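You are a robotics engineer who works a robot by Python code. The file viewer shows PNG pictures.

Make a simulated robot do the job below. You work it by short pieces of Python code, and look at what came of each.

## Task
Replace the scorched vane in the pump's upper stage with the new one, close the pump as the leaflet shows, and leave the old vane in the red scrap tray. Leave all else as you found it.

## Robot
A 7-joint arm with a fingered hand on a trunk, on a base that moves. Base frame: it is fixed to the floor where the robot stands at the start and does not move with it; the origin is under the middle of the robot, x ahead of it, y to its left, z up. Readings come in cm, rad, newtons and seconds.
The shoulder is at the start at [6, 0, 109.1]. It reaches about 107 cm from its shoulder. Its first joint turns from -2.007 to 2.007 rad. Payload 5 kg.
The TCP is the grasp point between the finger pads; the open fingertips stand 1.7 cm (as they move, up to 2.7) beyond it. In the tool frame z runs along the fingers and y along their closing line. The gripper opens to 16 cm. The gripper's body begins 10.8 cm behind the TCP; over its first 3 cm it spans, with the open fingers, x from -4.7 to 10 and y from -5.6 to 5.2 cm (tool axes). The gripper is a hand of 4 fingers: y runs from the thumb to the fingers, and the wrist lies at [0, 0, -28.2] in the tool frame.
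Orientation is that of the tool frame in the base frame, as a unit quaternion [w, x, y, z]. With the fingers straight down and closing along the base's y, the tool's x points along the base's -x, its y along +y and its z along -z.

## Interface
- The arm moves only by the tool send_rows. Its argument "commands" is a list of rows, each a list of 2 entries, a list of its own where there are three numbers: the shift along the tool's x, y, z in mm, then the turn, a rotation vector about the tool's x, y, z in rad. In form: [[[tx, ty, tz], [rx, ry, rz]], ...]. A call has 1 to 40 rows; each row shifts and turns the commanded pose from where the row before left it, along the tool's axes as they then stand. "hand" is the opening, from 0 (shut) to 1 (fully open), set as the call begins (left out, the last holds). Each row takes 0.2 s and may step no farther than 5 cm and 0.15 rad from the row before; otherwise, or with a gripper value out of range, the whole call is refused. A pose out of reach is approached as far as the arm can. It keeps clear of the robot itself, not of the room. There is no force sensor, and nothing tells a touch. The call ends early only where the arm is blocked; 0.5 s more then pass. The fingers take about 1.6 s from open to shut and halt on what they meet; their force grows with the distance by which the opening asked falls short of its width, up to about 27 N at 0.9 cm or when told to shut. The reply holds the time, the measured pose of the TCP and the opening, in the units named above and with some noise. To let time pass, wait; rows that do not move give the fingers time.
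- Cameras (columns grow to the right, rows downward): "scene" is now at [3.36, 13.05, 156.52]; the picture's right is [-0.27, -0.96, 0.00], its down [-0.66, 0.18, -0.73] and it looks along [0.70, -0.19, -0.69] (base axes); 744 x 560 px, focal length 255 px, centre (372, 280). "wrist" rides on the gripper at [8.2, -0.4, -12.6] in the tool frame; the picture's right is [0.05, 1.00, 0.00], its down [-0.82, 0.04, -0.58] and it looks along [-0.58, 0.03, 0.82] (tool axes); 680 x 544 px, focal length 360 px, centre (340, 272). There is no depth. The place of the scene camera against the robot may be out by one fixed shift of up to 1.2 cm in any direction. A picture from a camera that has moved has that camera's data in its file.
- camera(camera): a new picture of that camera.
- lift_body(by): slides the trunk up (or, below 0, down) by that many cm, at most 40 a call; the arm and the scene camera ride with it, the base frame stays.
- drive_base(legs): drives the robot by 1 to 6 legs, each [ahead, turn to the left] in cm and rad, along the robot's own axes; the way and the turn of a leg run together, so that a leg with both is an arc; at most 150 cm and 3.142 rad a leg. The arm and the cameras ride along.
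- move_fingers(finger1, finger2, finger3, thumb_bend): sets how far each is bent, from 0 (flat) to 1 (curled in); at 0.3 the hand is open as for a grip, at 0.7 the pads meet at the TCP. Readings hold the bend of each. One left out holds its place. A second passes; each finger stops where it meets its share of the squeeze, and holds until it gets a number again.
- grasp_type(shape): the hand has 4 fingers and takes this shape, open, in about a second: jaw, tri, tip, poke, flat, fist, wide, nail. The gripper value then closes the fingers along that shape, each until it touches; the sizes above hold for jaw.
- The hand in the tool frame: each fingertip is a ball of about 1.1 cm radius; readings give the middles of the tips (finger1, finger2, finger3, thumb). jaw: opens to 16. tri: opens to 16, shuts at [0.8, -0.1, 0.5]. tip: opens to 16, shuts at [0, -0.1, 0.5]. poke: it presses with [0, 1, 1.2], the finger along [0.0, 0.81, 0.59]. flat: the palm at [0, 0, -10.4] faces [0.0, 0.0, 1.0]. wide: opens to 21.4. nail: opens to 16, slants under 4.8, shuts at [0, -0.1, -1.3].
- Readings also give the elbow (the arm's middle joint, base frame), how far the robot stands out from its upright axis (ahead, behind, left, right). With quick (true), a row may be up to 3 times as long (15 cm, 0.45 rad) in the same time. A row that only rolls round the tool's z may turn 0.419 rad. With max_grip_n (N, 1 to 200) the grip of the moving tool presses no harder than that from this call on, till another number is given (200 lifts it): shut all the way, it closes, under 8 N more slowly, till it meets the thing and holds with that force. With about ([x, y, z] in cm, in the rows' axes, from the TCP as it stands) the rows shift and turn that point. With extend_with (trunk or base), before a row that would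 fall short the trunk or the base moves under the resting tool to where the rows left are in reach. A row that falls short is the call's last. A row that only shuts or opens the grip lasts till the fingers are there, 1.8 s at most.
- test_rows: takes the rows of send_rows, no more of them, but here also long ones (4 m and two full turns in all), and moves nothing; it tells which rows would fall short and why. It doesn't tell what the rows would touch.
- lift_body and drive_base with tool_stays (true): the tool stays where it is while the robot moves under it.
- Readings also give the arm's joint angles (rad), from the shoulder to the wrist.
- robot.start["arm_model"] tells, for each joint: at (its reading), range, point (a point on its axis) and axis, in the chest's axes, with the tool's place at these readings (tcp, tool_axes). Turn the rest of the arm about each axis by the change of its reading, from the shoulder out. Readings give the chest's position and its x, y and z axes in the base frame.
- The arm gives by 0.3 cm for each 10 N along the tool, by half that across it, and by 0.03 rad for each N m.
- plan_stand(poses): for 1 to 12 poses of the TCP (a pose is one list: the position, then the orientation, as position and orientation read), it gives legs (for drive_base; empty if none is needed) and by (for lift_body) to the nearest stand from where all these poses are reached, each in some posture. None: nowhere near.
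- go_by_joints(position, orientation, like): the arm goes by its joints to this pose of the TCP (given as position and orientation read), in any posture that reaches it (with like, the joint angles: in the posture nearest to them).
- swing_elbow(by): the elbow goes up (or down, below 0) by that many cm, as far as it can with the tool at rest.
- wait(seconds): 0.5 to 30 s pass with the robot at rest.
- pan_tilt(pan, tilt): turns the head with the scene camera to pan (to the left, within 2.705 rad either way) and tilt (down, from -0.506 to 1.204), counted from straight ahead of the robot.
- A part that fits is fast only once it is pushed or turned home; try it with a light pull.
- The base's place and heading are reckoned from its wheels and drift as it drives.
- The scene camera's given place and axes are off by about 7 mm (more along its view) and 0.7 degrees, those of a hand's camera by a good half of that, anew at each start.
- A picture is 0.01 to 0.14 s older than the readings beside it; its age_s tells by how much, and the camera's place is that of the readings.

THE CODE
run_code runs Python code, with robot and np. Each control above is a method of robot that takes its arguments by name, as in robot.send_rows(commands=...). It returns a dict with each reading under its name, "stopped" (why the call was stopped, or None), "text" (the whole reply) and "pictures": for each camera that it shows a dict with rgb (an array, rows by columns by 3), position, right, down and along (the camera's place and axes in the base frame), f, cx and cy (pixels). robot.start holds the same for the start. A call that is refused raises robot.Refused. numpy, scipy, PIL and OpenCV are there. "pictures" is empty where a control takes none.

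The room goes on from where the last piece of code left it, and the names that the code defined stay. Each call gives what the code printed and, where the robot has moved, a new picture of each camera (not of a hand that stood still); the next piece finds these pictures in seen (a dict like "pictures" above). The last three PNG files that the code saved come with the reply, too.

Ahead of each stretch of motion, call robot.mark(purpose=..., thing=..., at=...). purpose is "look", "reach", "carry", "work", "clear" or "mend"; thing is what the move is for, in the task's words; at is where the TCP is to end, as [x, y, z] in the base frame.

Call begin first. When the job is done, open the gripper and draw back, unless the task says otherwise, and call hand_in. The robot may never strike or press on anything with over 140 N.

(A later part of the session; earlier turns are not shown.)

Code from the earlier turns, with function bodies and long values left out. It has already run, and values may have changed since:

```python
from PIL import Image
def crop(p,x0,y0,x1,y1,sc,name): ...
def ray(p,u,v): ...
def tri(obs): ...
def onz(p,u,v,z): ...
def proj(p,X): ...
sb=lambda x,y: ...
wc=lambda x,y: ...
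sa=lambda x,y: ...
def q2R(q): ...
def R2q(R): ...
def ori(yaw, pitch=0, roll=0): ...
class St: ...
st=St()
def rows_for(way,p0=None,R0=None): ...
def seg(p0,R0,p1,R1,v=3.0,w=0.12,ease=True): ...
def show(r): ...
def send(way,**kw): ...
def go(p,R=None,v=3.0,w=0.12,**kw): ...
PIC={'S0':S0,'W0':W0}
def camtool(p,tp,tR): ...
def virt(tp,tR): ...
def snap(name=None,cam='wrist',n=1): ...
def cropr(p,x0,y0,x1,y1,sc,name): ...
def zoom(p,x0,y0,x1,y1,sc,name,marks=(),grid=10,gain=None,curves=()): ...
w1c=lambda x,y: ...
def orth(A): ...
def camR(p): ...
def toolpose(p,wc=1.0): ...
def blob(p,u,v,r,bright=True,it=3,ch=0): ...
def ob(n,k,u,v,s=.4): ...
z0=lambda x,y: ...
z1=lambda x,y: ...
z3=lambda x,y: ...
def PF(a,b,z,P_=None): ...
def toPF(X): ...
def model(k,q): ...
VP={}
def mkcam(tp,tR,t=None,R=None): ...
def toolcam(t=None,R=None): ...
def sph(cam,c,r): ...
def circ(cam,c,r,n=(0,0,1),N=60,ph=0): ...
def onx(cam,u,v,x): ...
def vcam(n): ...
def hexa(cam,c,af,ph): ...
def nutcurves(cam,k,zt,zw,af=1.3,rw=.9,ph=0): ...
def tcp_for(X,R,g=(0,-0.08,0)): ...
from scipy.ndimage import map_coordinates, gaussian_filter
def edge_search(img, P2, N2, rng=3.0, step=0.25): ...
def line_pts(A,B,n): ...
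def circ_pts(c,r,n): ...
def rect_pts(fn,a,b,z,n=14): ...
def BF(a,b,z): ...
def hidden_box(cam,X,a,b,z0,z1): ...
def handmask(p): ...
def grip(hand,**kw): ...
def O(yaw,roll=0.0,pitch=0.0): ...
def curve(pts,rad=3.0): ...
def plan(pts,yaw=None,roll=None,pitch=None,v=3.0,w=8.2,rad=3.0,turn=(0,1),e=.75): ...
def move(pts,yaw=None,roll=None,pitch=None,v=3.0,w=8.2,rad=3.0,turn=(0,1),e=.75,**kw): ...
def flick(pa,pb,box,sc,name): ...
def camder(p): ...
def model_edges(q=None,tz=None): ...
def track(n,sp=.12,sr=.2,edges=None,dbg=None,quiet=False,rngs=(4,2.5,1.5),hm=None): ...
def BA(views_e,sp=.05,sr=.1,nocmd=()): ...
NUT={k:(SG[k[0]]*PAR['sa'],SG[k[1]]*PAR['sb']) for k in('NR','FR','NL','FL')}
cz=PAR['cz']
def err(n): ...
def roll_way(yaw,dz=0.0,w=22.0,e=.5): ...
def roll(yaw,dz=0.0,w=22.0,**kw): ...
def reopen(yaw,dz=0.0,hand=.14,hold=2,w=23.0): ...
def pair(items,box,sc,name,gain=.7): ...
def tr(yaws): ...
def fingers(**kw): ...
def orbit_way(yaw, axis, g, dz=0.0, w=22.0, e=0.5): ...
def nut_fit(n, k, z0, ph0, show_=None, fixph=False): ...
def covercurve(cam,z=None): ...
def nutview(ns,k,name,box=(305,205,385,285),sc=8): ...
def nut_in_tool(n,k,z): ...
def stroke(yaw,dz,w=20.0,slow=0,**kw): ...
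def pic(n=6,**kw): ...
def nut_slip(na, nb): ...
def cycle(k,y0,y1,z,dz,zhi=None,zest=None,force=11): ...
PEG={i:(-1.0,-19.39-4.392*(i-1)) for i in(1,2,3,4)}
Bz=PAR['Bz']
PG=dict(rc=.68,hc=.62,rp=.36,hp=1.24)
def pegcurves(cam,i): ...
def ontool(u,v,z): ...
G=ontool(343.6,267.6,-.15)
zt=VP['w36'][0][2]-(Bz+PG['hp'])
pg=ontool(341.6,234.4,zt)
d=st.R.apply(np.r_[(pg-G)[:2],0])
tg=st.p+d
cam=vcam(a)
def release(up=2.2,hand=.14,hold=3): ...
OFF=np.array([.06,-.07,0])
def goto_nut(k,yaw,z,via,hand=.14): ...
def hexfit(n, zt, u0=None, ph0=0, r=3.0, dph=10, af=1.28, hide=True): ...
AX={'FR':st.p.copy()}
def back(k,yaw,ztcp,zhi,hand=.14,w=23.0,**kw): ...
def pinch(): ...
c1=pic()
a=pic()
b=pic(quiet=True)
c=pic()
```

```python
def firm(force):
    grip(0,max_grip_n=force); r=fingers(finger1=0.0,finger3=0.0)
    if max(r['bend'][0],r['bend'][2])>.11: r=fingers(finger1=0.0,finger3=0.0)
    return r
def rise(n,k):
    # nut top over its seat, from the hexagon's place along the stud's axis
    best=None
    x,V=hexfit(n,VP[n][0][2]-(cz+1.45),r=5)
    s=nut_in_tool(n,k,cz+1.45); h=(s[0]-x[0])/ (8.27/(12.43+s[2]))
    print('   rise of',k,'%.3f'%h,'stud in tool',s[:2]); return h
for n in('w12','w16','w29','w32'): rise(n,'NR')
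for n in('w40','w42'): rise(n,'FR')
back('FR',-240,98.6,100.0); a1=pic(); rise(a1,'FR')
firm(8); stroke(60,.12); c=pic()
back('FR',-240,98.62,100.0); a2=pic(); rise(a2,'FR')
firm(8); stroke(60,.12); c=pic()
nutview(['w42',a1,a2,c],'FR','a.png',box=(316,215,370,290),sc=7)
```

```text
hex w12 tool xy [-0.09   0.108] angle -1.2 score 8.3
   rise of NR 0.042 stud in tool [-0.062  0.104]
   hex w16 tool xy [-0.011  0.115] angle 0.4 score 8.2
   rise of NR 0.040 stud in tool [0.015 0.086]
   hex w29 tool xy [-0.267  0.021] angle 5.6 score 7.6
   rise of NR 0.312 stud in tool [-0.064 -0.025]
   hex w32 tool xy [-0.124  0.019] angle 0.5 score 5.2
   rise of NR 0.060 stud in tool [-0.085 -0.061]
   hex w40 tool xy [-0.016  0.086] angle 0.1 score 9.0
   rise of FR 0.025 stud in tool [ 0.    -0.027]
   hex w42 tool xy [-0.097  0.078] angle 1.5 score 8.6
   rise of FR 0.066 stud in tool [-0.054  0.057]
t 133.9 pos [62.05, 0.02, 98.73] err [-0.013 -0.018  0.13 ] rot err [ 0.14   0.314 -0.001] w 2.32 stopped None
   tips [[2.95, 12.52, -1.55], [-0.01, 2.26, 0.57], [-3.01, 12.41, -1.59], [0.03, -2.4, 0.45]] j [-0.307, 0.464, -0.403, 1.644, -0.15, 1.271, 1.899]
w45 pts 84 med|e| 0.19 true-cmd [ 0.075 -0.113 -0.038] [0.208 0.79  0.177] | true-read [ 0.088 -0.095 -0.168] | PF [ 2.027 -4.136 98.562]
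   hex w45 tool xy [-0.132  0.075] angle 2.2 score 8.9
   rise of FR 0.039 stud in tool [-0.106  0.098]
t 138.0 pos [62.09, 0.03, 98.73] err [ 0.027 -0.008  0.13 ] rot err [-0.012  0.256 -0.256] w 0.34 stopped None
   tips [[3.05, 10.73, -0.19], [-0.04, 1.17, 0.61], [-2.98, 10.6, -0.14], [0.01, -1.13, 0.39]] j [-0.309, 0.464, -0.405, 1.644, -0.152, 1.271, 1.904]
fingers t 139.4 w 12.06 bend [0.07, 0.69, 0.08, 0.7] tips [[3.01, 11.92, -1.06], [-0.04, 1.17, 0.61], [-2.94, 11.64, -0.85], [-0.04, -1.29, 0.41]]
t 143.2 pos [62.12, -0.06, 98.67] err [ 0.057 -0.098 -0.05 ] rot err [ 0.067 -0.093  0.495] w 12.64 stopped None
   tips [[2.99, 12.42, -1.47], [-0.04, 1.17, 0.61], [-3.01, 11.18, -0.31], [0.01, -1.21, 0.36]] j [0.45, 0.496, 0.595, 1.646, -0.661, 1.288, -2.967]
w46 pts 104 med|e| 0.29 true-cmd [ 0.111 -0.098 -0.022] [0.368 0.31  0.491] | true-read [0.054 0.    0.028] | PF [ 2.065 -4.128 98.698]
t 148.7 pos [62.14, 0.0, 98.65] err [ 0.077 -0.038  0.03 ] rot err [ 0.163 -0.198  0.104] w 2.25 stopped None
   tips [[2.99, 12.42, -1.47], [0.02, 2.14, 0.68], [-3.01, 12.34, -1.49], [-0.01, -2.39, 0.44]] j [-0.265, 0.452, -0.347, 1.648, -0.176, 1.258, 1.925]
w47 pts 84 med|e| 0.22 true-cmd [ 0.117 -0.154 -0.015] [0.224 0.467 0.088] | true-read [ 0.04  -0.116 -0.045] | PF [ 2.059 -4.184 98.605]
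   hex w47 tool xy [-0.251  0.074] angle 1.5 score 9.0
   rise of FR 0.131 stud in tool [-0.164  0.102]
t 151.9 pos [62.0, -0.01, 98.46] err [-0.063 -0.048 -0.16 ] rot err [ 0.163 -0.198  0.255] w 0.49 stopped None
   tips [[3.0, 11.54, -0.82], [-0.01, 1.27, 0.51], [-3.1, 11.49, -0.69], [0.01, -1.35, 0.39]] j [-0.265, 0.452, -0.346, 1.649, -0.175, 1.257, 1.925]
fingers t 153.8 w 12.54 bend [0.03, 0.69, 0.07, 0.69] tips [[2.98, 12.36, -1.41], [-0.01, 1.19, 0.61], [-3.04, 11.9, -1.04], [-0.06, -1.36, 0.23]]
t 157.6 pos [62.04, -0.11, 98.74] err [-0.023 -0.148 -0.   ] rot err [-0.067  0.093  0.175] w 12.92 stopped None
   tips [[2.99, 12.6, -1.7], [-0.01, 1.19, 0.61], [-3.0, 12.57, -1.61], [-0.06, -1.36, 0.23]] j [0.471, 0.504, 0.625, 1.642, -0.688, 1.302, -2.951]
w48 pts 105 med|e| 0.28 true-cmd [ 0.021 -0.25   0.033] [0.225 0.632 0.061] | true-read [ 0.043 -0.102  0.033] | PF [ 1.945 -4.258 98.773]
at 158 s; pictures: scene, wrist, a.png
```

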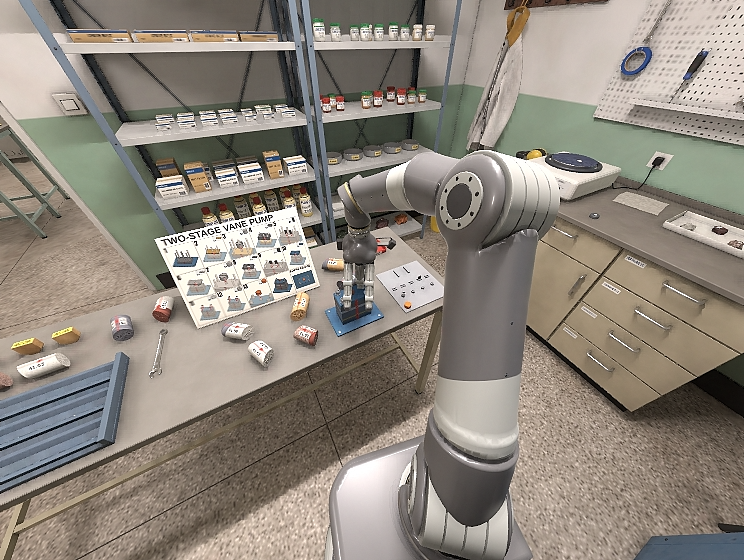

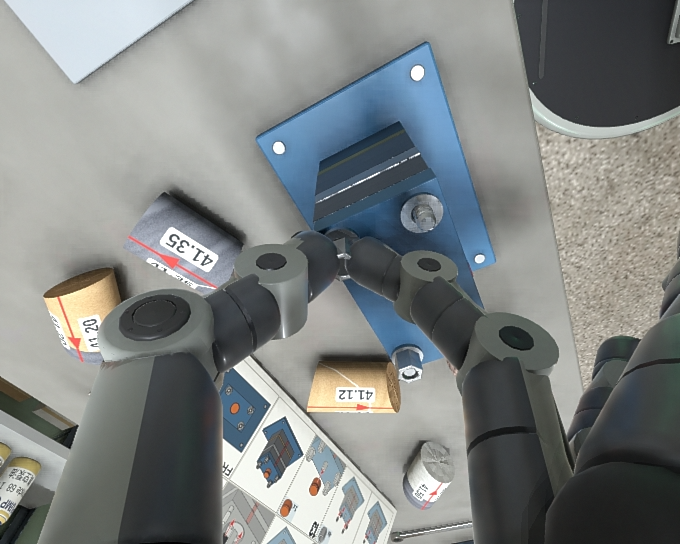

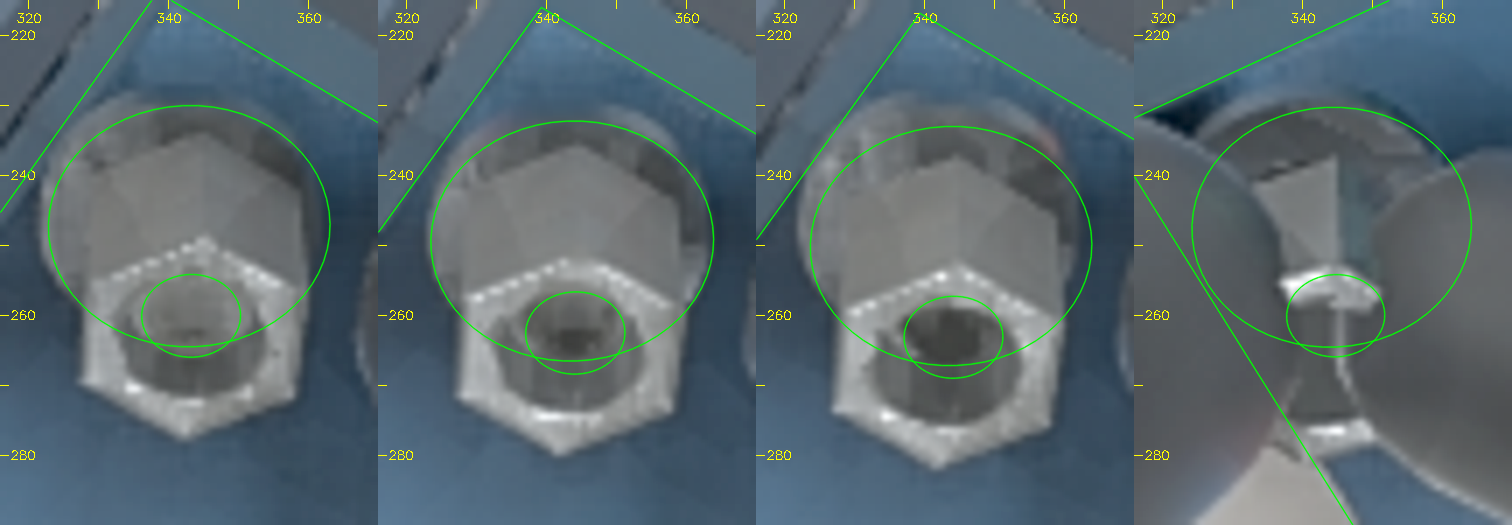

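```python
back('FR',-240,98.7,100.0); a=pic(); rise(a,'FR')
firm(7); b=pic(quiet=True); stroke(60,.36); c=pic()
nutview([a,b,c],'FR','a.png',box=(312,215,372,290),sc=8)
```

```text
t 163.0 pos [62.1, -0.03, 98.72] err [ 0.037 -0.068  0.02 ] rot err [ 0.151  0.058 -0.001] w 2.31 stopped None
   tips [[3.01, 12.42, -1.56], [0.04, 2.18, 0.52], [-3.01, 12.53, -1.43], [-0.06, -2.35, 0.41]] j [-0.243, 0.45, -0.318, 1.644, -0.192, 1.264, 1.934]
w49 pts 82 med|e| 0.23 true-cmd [ 0.18  -0.112  0.006] [0.219 0.64  0.104] | true-read [ 0.143 -0.044 -0.014] | PF [ 2.129 -4.156 98.706]
   hex w49 tool xy [-0.336  0.136] angle 3.8 score 8.6
   rise of FR 0.248 stud in tool [-0.174  0.176]
t 165.2 pos [62.06, -0.06, 98.72] err [-0.003 -0.098  0.02 ] rot err [ 0.047  0.105 -0.001] w 1.13 stopped None
   tips [[2.99, 9.78, 0.29], [0.04, 1.61, 0.58], [-3.01, 9.82, 0.38], [-0.03, -1.62, 0.28]] j [-0.243, 0.45, -0.318, 1.644, -0.192, 1.264, 1.934]
fingers t 166.6 w 11.45 bend [0.15, 0.68, 0.15, 0.68] tips [[3.02, 10.9, -0.42], [0.04, 1.61, 0.58], [-3.06, 11.03, -0.38], [-0.03, -1.62, 0.28]]
fingers t 167.5 w 12.52 bend [0.06, 0.68, 0.05, 0.68] tips [[2.95, 12.02, -1.04], [0.04, 1.61, 0.58], [-3.01, 12.08, -1.07], [-0.03, -1.62, 0.28]]
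t 171.4 pos [62.22, -0.01, 99.35] err [ 0.157 -0.048  0.29 ] rot err [-0.135  0.185 -0.078] w 13.27 stopped None
   tips [[2.96, 12.53, -1.61], [0.0, 1.5, 0.52], [-3.05, 12.61, -1.54], [-0.02, -1.78, 0.4]] j [0.487, 0.504, 0.651, 1.639, -0.7, 1.316, -2.944]
w51 pts 107 med|e| 0.26 true-cmd [ 0.063 -0.121  0.195] [ 0.314  0.541 -0.05 ] | true-read [-0.095 -0.073 -0.095] | PF [ 2.013 -4.141 99.255]
at 171 s; pictures: scene, wrist, a.png
```

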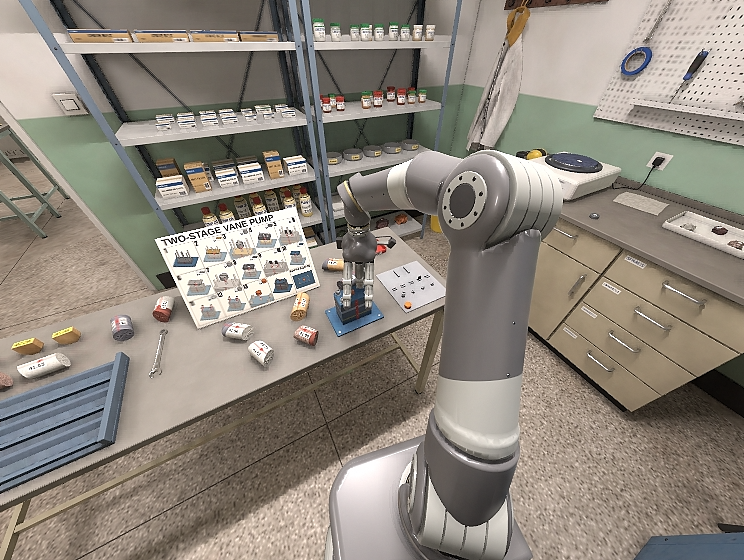

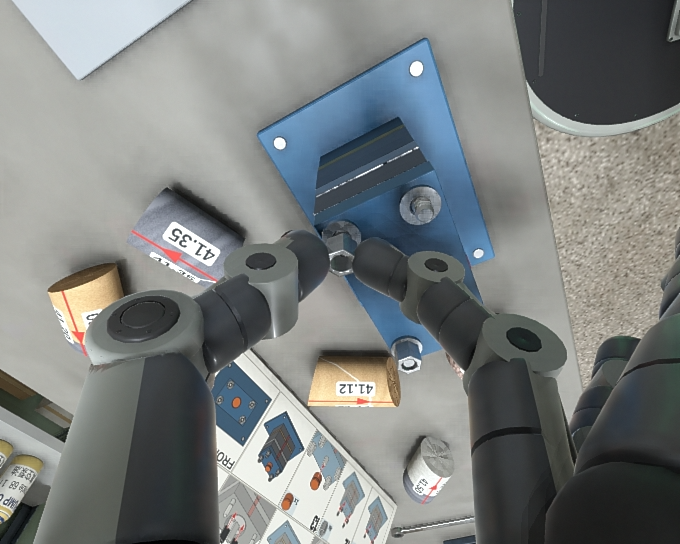

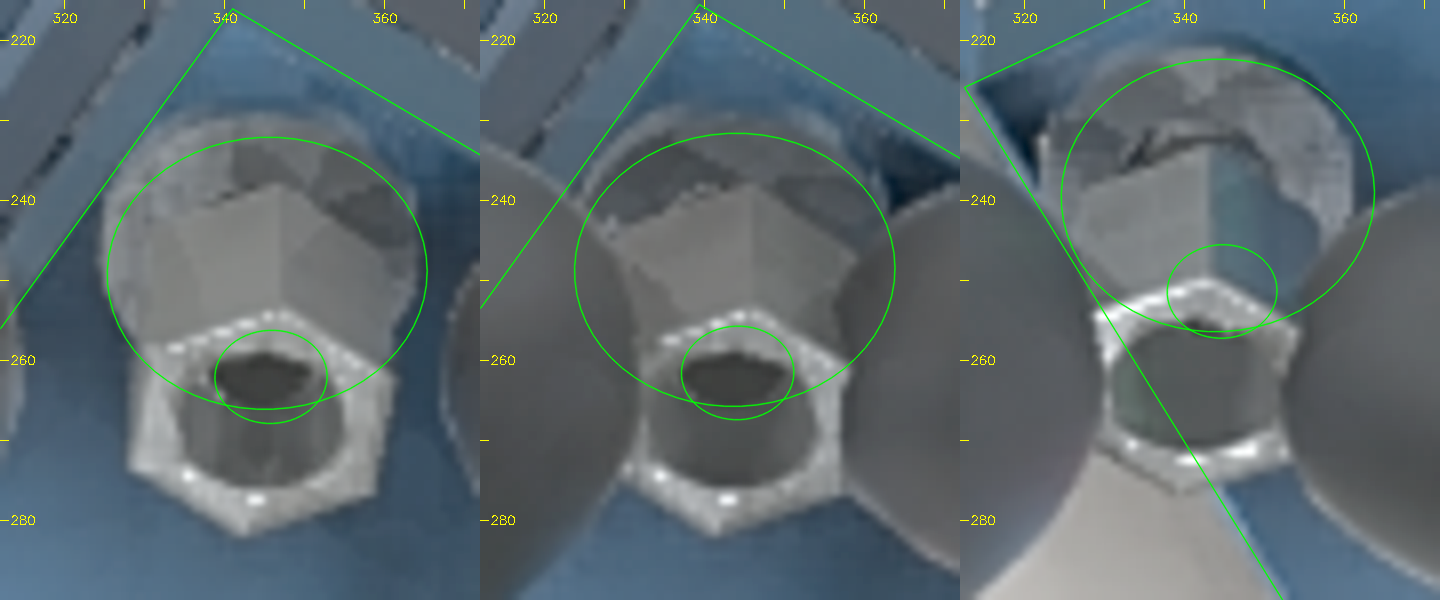

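```python
robot.mark(purpose='reach',thing='nut',at=np.r_[st.p[:2],98.66].tolist())
p0=st.p.copy()
r=send([(p0,st.R)]*2+[(p0+[-.02,.02,-h],st.R) for h in(.2,.42)],hand=.13)
a=pic(); rise(a,'FR')
r=grip(0,max_grip_n=9); b=pic(quiet=True)
robot.mark(purpose='carry',thing='nut',at=PF(*PEG[2],88.5).tolist())
r=send([(st.p+[0,0,h],st.R) for h in(.15,.35,.6)]); c=pic()
nutview([a,b,c],'FR','a.png',box=(312,215,372,290),sc=8)
```

```text
t 173.7 pos [62.18, 0.03, 98.72] err [ 0.137 -0.028  0.08 ] rot err [-0.135  0.185 -0.171] w 1.89 stopped None
   tips [[2.99, 12.52, -1.49], [0.0, 2.12, 0.65], [-3.02, 12.45, -1.52], [-0.02, -2.29, 0.43]] j [0.485, 0.51, 0.649, 1.644, -0.7, 1.3, -2.932]
w52 pts 101 med|e| 0.31 true-cmd [ 0.125 -0.132  0.114] [ 0.339  0.455 -0.213] | true-read [-0.012 -0.104  0.034] | PF [ 2.056 -4.141 98.754]
   hex w52 tool xy [-0.226  0.08 ] angle 5.6 score 8.9
   rise of FR 0.415 stud in tool [0.044 0.167]
t 175.0 pos [62.18, 0.04, 98.72] err [ 0.137 -0.018  0.08 ] rot err [-0.135  0.185 -0.171] w 0.55 stopped None
   tips [[3.05, 11.41, -0.62], [0.04, 1.33, 0.56], [-2.97, 11.49, -0.62], [-0.05, -1.53, 0.31]] j [0.485, 0.51, 0.649, 1.644, -0.7, 1.3, -2.932]
t 176.0 pos [62.18, 0.12, 99.27] err [0.137 0.062 0.03 ] rot err [-0.067  0.093 -0.171] w 0.55 stopped None
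   tips [[2.95, 9.9, 0.33], [0.04, 1.33, 0.56], [-2.96, 10.05, 0.31], [-0.05, -1.53, 0.31]] j [0.487, 0.503, 0.651, 1.639, -0.7, 1.314, -2.941]
w54 pts 107 med|e| 0.28 true-cmd [ 0.132 -0.101  0.074] [ 0.238  0.394 -0.176] | true-read [-0.005 -0.163  0.044] | PF [ 2.07  -4.112 99.314]
at 176 s; pictures: scene, wrist, a.png
```

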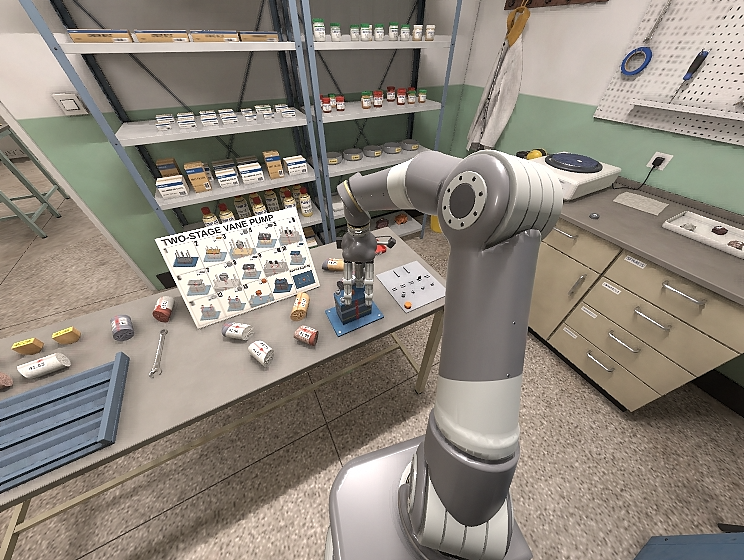

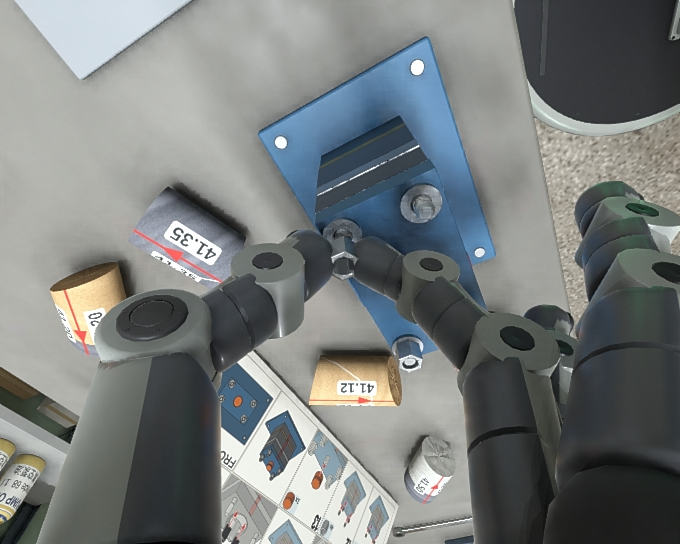

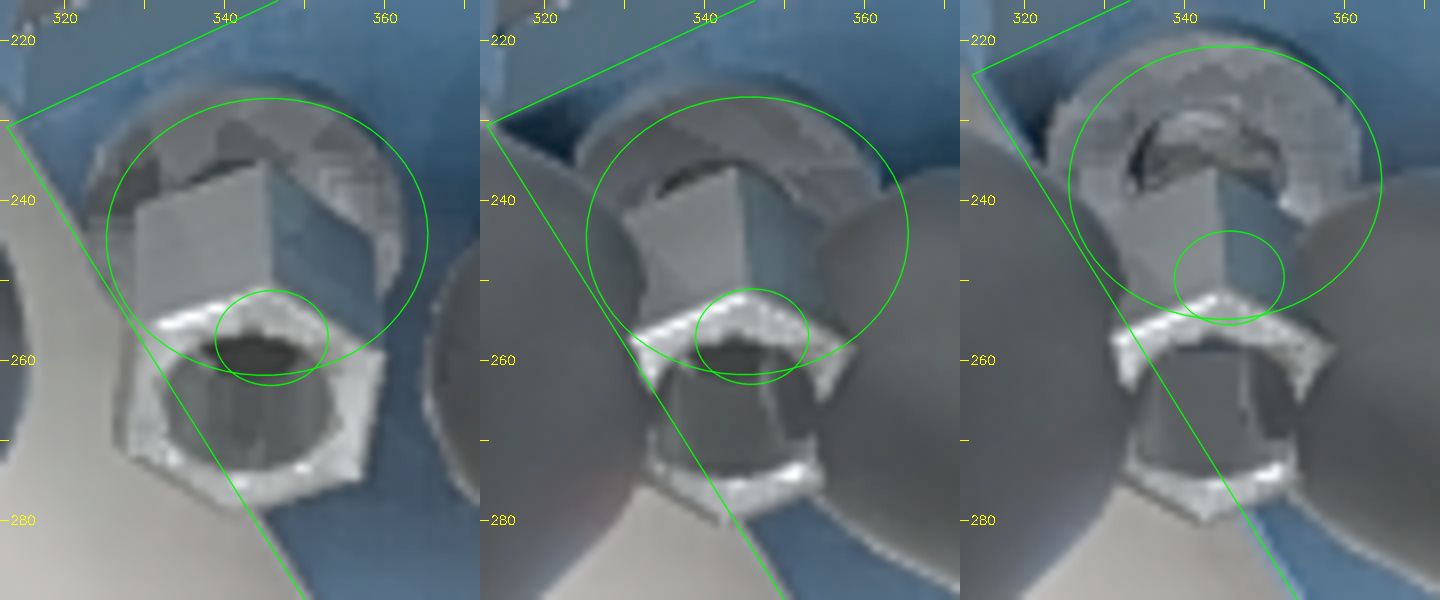

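```python
def to_peg(i,yaw,G):
    tg=PF(*PEG[i],90.7)-O(yaw).apply(G)
    r=move([st.p+[0,0,1.4],st.p+[0,0,3.4],PF(-1,min(-15,PEG[i][1]+6),102.5),tg+[0,0,5],tg],yaw=yaw,turn=(0.08,.9))
    a=pic(8); cam=vcam(a)
    pair([(PIC[a],[]),(PIC[a],pegcurves(cam,i))],(305,195,385,295),9,'a.png'); print('model pin top',proj(cam,PF(*PEG[i],Bz+PG['hp'])),'collar top',proj(cam,PF(*PEG[i],Bz+PG['hc']))); return a
def pair(items,box,sc,name,gain=.7):
    ims=[zoom(p_,*box,sc,name,curves=c_,gain=gain) for p_,c_ in items]
    Image.fromarray(np.hstack(ims)).save(name)
G=ontool(343.4,265.5,-.13); G[2]=0; print(G)
a=to_peg(2,-60,G)
```

```text
[0.034 0.052 0.   ]
t 180.5 pos [63.22, -19.93, 90.69] err [-0.078  0.049 -0.01 ] rot err [ 0.047  0.105 -0.152] w 0.55 stopped None
   tips [[2.95, 9.9, 0.33], [0.04, 1.33, 0.56], [-3.08, 9.91, 0.3], [-0.05, -1.53, 0.31]] j [0.463, 0.641, 0.18, 1.539, -0.44, 1.143, -1.288]
w55 pts 35 med|e| 0.10 true-cmd [-0.028  0.035  0.071] [-0.071  0.096 -0.199] | true-read [ 0.051 -0.014  0.081] | PF [ -1.048 -23.798  90.771]
model pin top [342.745 231.691] collar top [342.661 226.036]
at 181 s; pictures: scene, wrist, a.png
```

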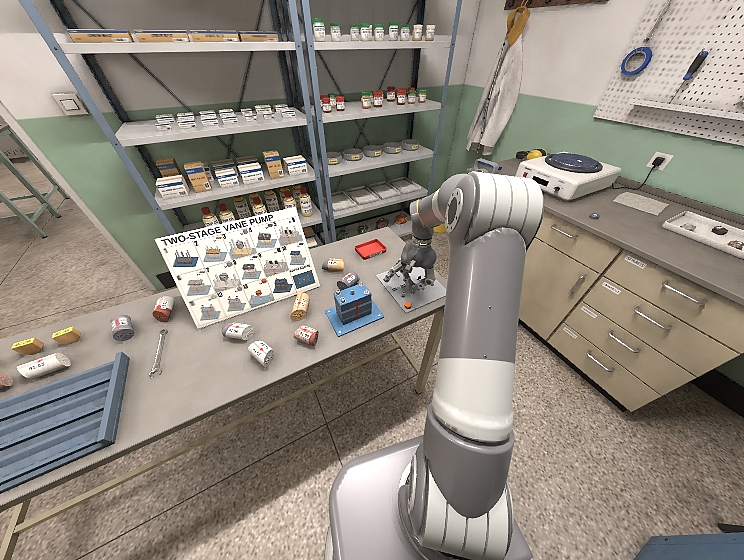

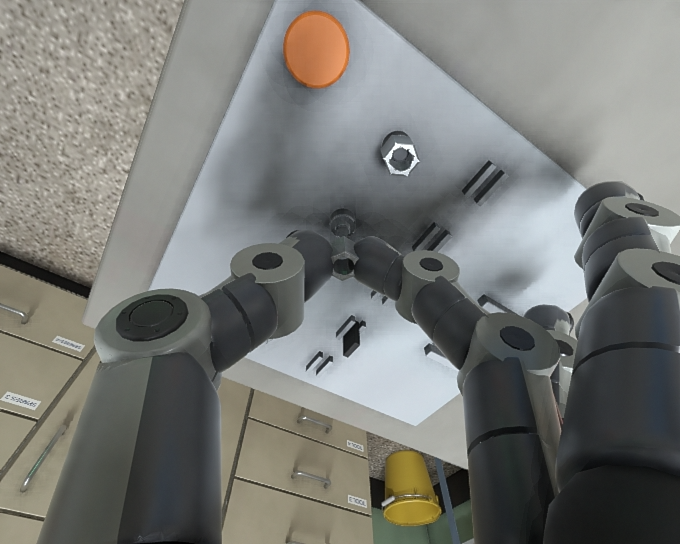

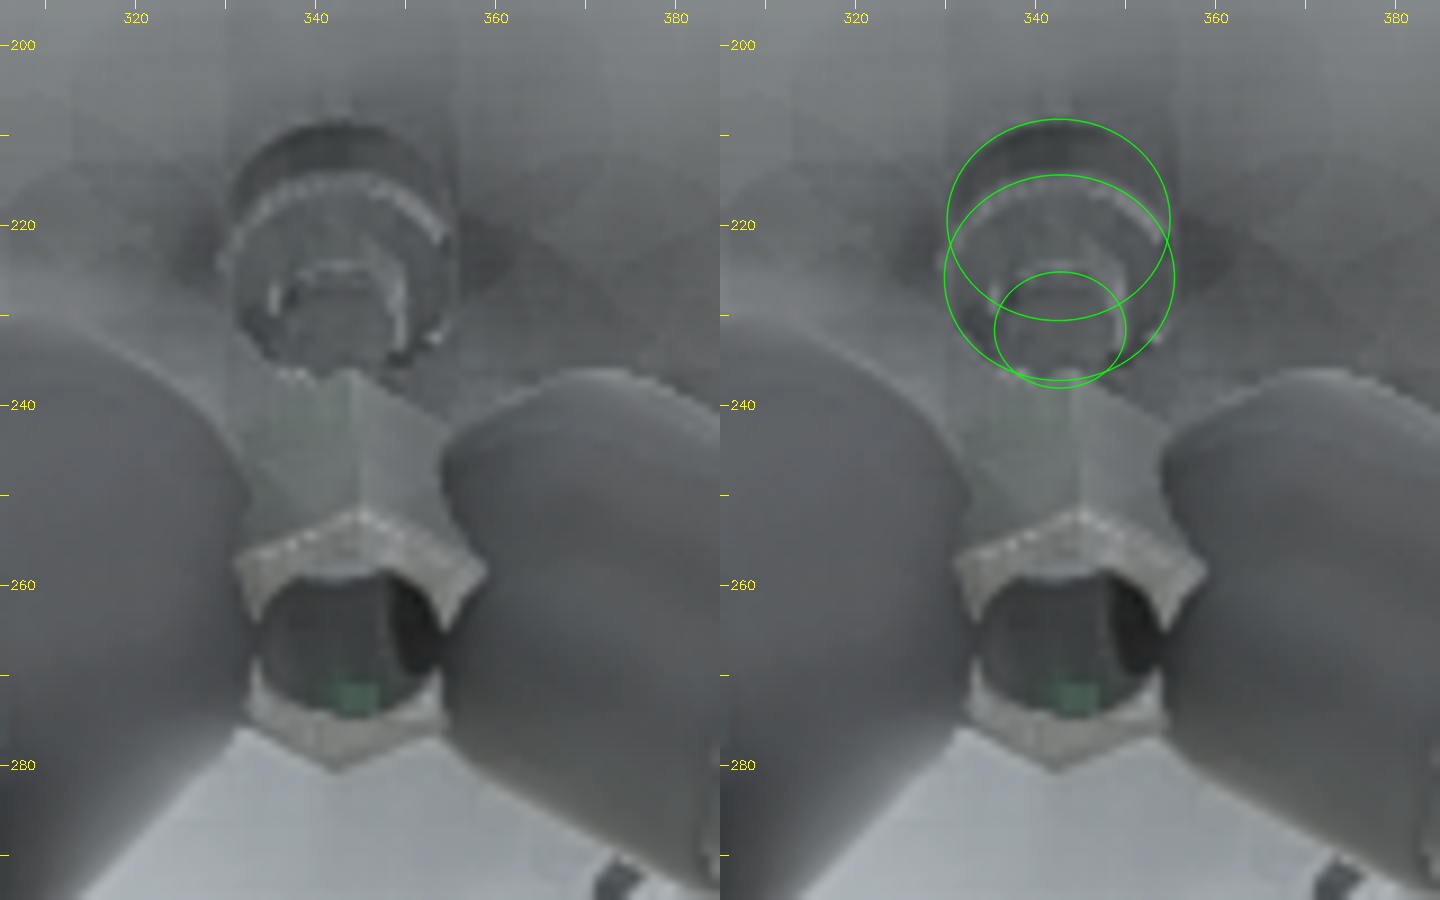

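```python
def onto_peg(a,uv,G,z):
    zt=VP[a][0][2]-(Bz+PG['hp']); pg=ontool(*uv,zt); d=st.R.apply(np.r_[(pg-G)[:2],0]); print('peg',pg,'nut',G,'shift',d)
    tg=st.p+d; tg[2]=z
    r=move([np.r_[tg[:2],89.6],tg],v=.5,rad=.3)
    b=pic(6); pair([(PIC[b],[])],(305,205,385,295),9,'a.png'); return b
G=ontool(343.4,266,-.13); G[2]=0
b=onto_peg(a,(342.5,231.3),G,88.46)
```

```text
peg [0.01  0.043 2.844] nut [0.009 0.054 0.   ] shift [-0.009 -0.007  0.   ]
t 182.0 pos [63.26, -19.99, 88.57] err [-0.029 -0.004  0.11 ] rot err [ 0.151  0.058 -0.152] w 0.55 stopped None
   tips [[2.95, 9.9, 0.33], [0.04, 1.33, 0.56], [-3.08, 9.91, 0.3], [-0.05, -1.53, 0.31]] j [0.463, 0.67, 0.176, 1.555, -0.431, 1.091, -1.267]
w56 pts 32 med|e| 0.07 true-cmd [-0.034  0.053  0.063] [ 0.057  0.086 -0.148] | true-read [-0.004  0.058 -0.047] | PF [ -1.06  -23.783  88.523]
at 182 s; pictures: scene, wrist, a.png
```

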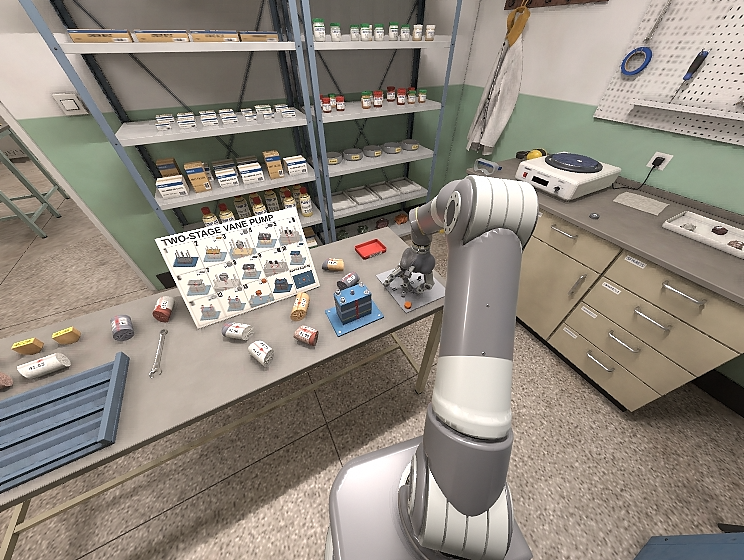

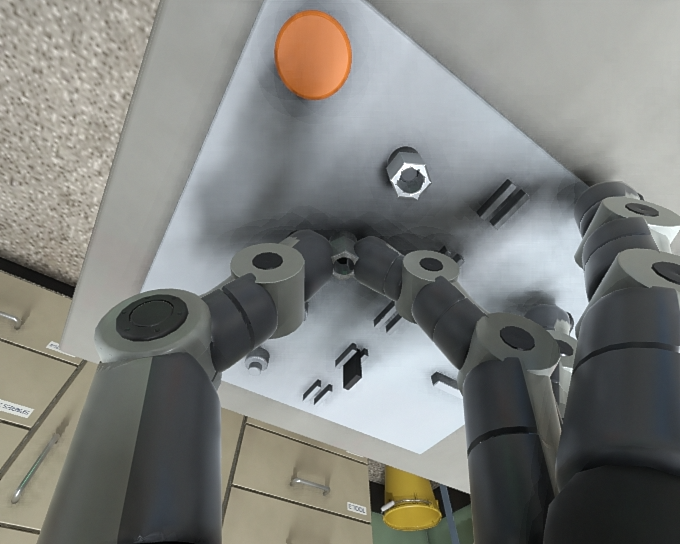

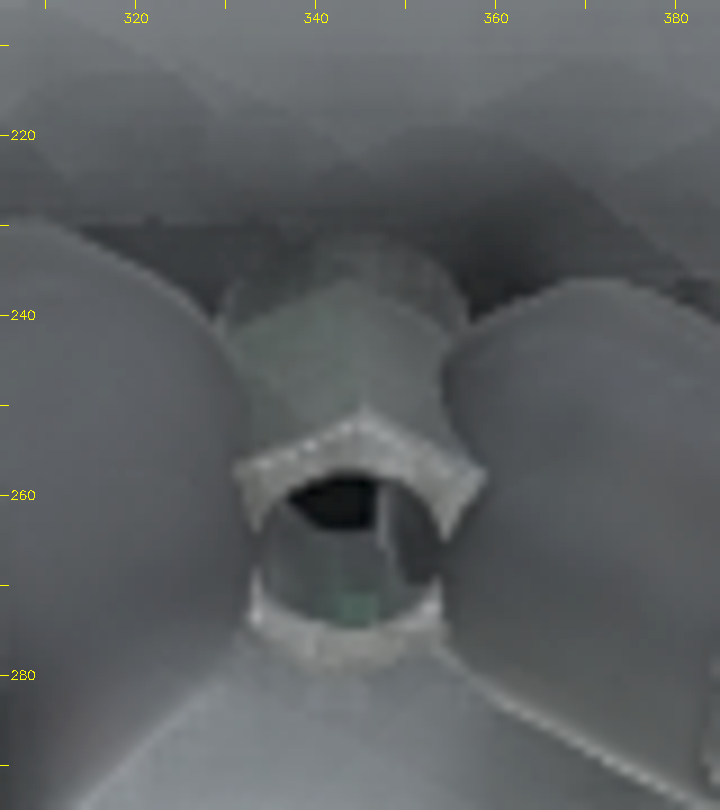

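```python
robot.mark(purpose='clear',thing='nut',at=(st.p+[0,0,2.2]).tolist())
release(); a=pic(6); zoom(PIC[a],300,190,390,280,7,'b.png',gain=.7)
def goto_nut(k,yaw,z,via,hand=.14,ztop=None):
    t=PF(*NUT[k],z)-[.02,-.06,0]; ztop=ztop or cz+1.45
    robot.mark(purpose='reach',thing='nut',at=t.tolist())
    r=move(via+[np.r_[t[:2],102.6],np.r_[t[:2],100.3]],yaw=yaw,turn=(0,.92),hand=hand)
    a=pic(); zt=VP[a][0][2]-ztop; x,V=hexfit(a,zt,u0=proj(vcam(a),PF(*NUT[k],ztop)),r=4)
    d=st.R.apply([x[0],x[1]-.05,0]); print('   shift',d)
    r=move([np.r_[(st.p+.8*d)[:2],z]],v=.6); a=pic(); x,V=hexfit(a,VP[a][0][2]-ztop,r=4)
    AX[k]=st.p+.6*st.R.apply([x[0],x[1]-.05,0])
    zoom(PIC[a],290,205,400,295,8,'a.png',gain=.7,curves=[V]); return a
a=goto_nut('NL',-240,98.62,[st.p+[0,0,10],PF(-2,-9,103.5)])
```

```text
t 184.6 pos [63.34, -19.97, 90.77] err [0.051 0.016 0.11 ] rot err [ 0.151  0.058 -0.152] w 2.11 stopped None
   tips [[3.05, 12.31, -1.27], [0.08, 2.15, 0.75], [-3.05, 12.37, -1.46], [-0.04, -2.43, 0.43]] j [0.463, 0.641, 0.18, 1.541, -0.44, 1.141, -1.29]
w57 pts 41 med|e| 0.08 true-cmd [-0.007  0.049  0.097] [-0.091  0.034 -0.108] | true-read [-0.058  0.033 -0.013] | PF [ -1.035 -23.794  90.757]
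t 190.5 pos [56.66, 7.39, 100.18] err [ 0.1    0.185 -0.12 ] rot err [-0.209  0.093 -0.256] w 2.12 stopped None
   tips [[3.05, 12.31, -1.27], [0.08, 2.15, 0.75], [-3.0, 12.57, -1.5], [-0.04, -2.43, 0.43]] j [-0.382, 0.312, -0.284, 1.798, -0.244, 1.232, 2.133]
w58 pts 74 med|e| 0.38 true-cmd [ 0.208 -0.117 -0.027] [ 0.177  0.447 -0.257] | true-read [ 0.108 -0.303  0.093] | PF [ -1.716   3.996 100.273]
   hex w58 tool xy [-0.039  0.124] angle -9.7 score 8.1
   shift [-0.081 -0.021  0.   ]
t 191.5 pos [56.64, 7.38, 98.67] err [0.145 0.192 0.05 ] rot err [-0.256 -0.012 -0.256] w 2.13 stopped None
   tips [[3.05, 12.31, -1.27], [0.08, 2.15, 0.75], [-3.0, 12.57, -1.5], [-0.04, -2.43, 0.43]] j [-0.347, 0.326, -0.243, 1.819, -0.237, 1.185, 2.155]
w59 pts 65 med|e| 0.39 true-cmd [ 0.187 -0.113  0.054] [ 0.269  0.228 -0.133] | true-read [ 0.042 -0.306  0.004] | PF [-1.802  4.002 98.674]
   hex w59 tool xy [-0.001  0.079] angle -6.5 score 7.8
at 192 s; pictures: scene, wrist, b.png, a.png
```

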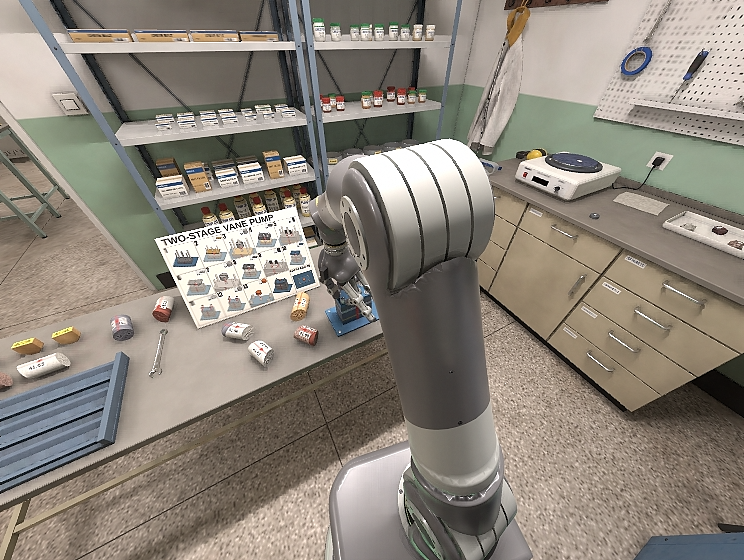

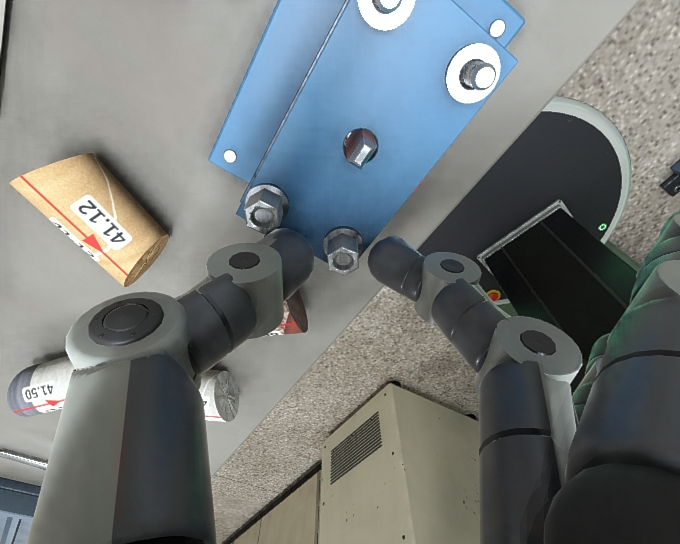

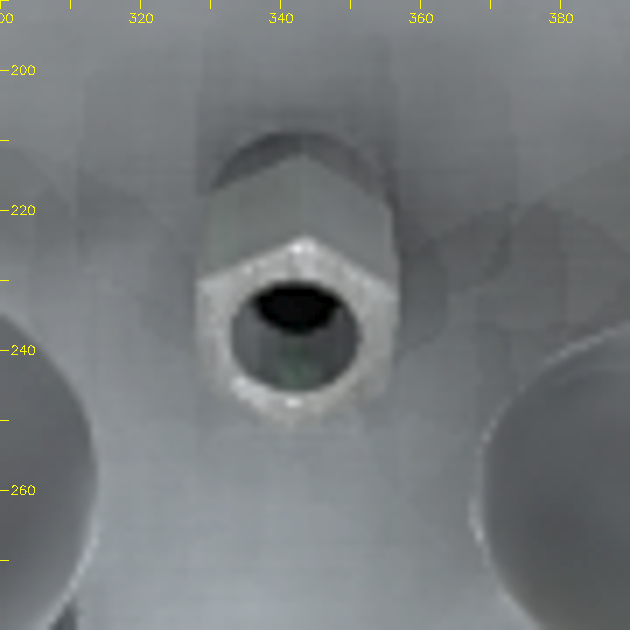

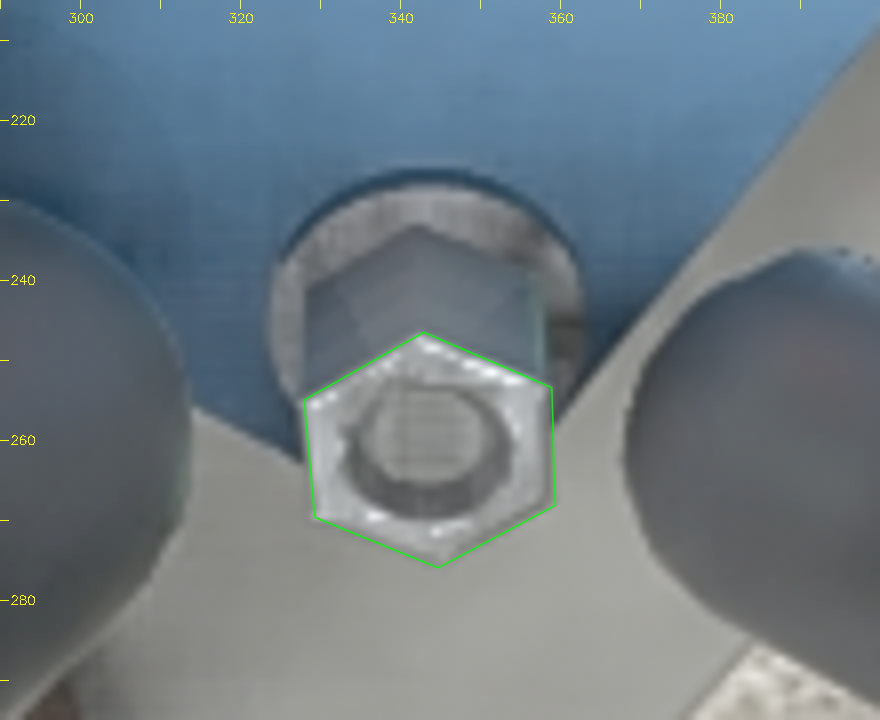

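```python
def firm(force):
    p0=st.p.copy()
    r=send([(p0+[0,0,.002*(i%2)],st.R) for i in(1,0,1,0)],hand=0,max_grip_n=force)
    for i in range(3):
        r=fingers(finger1=0.0,finger3=0.0)
        if max(r['bend'][0],r['bend'][2])<=.06: break
    return r
def show(r):
    e=np.array(r['position'])-st.p
    print('t',r['t'],'pos',r['position'],'err',e,'w',r['gripper_width'],'stop',r['stopped'],'tips',r['fingertips'][1][1:],r['fingertips'][3][1:],'idle',r['bend'][0],r['bend'][2],'j3,j7',r['joint angles'][2],r['joint angles'][6])
def fingers(**kw):
    r=robot.move_fingers(**kw); st.last=r; print('  fingers t',r['t'],'bend',r['bend'],'tips',r['fingertips'][1][1:],r['fingertips'][3][1:]); return r
robot.mark(purpose='work',thing='nut',at=st.p.tolist())
V=[]
firm(13); stroke(60,.13,slow=20); V.append(pic())
for z in(98.64,98.64):
    back('NL',-240,z,100.1); a=pic(); rise(a,'NL'); V.append(a)
    firm(9); stroke(60,.12)
V.append(pic())
nutview(V,'NL','a.png',box=(316,215,370,290),sc=7)
```

```text
t 194.3 pos [56.52, 7.18, 98.75] err [ 0.025 -0.008  0.13 ] w 0.25 stop None tips [1.09, 0.55] [-1.37, 0.26] idle 0.21 0.22 j3,j7 -0.243 2.155
  fingers t 195.3 bend [0.08, 0.7, 0.09, 0.69] tips [1.09, 0.55] [-1.37, 0.26]
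  fingers t 196.2 bend [0.01, 0.7, 0.0, 0.69] tips [1.09, 0.55] [-1.37, 0.26]
t 200.1 pos [56.55, 7.19, 98.88] err [0.055 0.002 0.13 ] w 12.85 stop None tips [1.09, 0.55] [-1.37, 0.26] idle 0.01 0.0 j3,j7 0.579 -2.831
w60 pts 80 med|e| 0.22 true-cmd [ 0.089 -0.118  0.157] [ 0.34   0.35  -0.091] | true-read [ 0.034 -0.12   0.027] | PF [-1.899  4.019 98.907]
t 205.4 pos [56.58, 7.27, 98.63] err [ 0.098  0.094 -0.01 ] w 2.34 stop None tips [2.18, 0.57] [-2.28, 0.37] idle 0.02 0.01 j3,j7 -0.195 2.169
w61 pts 65 med|e| 0.32 true-cmd [ 0.167 -0.16   0.017] [ 0.682  0.365 -0.477] | true-read [ 0.068 -0.254  0.027] | PF [-1.847  3.952 98.657]
   hex w61 tool xy [-0.055  0.04 ] angle 2.0 score 7.3
   rise of NL -0.128 stud in tool [-0.139 -0.033]
t 207.5 pos [56.52, 7.3, 98.66] err [0.038 0.124 0.02 ] w 0.69 stop None tips [1.22, 0.64] [-1.53, 0.28] idle 0.21 0.22 j3,j7 -0.195 2.169
  fingers t 208.5 bend [0.12, 0.7, 0.12, 0.68] tips [1.22, 0.64] [-1.53, 0.28]
  fingers t 209.4 bend [0.03, 0.7, 0.04, 0.68] tips [1.22, 0.64] [-1.53, 0.28]
t 213.2 pos [56.49, 7.26, 98.71] err [ 0.008  0.084 -0.05 ] w 12.56 stop None tips [1.22, 0.64] [-1.53, 0.28] idle 0.03 0.01 j3,j7 0.654 -2.803
t 218.6 pos [56.63, 7.26, 98.69] err [0.148 0.084 0.05 ] w 2.23 stop None tips [2.13, 0.64] [-2.38, 0.42] idle 0.02 0.02 j3,j7 -0.185 2.169
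w62 pts 65 med|e| 0.28 true-cmd [ 0.178 -0.106  0.035] [ 0.801  0.248 -0.147] | true-read [ 0.03  -0.19  -0.015] | PF [-1.824  4.003 98.675]
   hex w62 tool xy [-0.078  0.096] angle 3.5 score 7.8
   rise of NL -0.043 stud in tool [-0.106  0.012]
t 220.4 pos [56.63, 7.24, 98.65] err [0.148 0.064 0.01 ] w 0.27 stop None tips [1.2, 0.59] [-1.35, 0.41] idle 0.17 0.17 j3,j7 -0.185 2.168
  fingers t 221.5 bend [0.09, 0.69, 0.09, 0.69] tips [1.2, 0.59] [-1.35, 0.41]
  fingers t 222.4 bend [0.04, 0.69, 0.12, 0.69] tips [1.2, 0.59] [-1.35, 0.41]
  fingers t 223.3 bend [0.0, 0.69, 0.14, 0.69] tips [1.2, 0.59] [-1.35, 0.41]
t 227.1 pos [56.51, 7.29, 98.92] err [0.028 0.114 0.16 ] w 13.04 stop None tips [1.08, 0.67] [-1.35, 0.41] idle 0.0 0.14 j3,j7 0.698 -2.784
w63 pts 59 med|e| 0.16 true-cmd [ 0.064  0.289 -0.02 ] [-1.416  0.138 -0.276] | true-read [ 0.035  0.175 -0.18 ] | PF [-1.854  4.413 98.74 ]
at 227 s; pictures: scene, wrist, a.png
```

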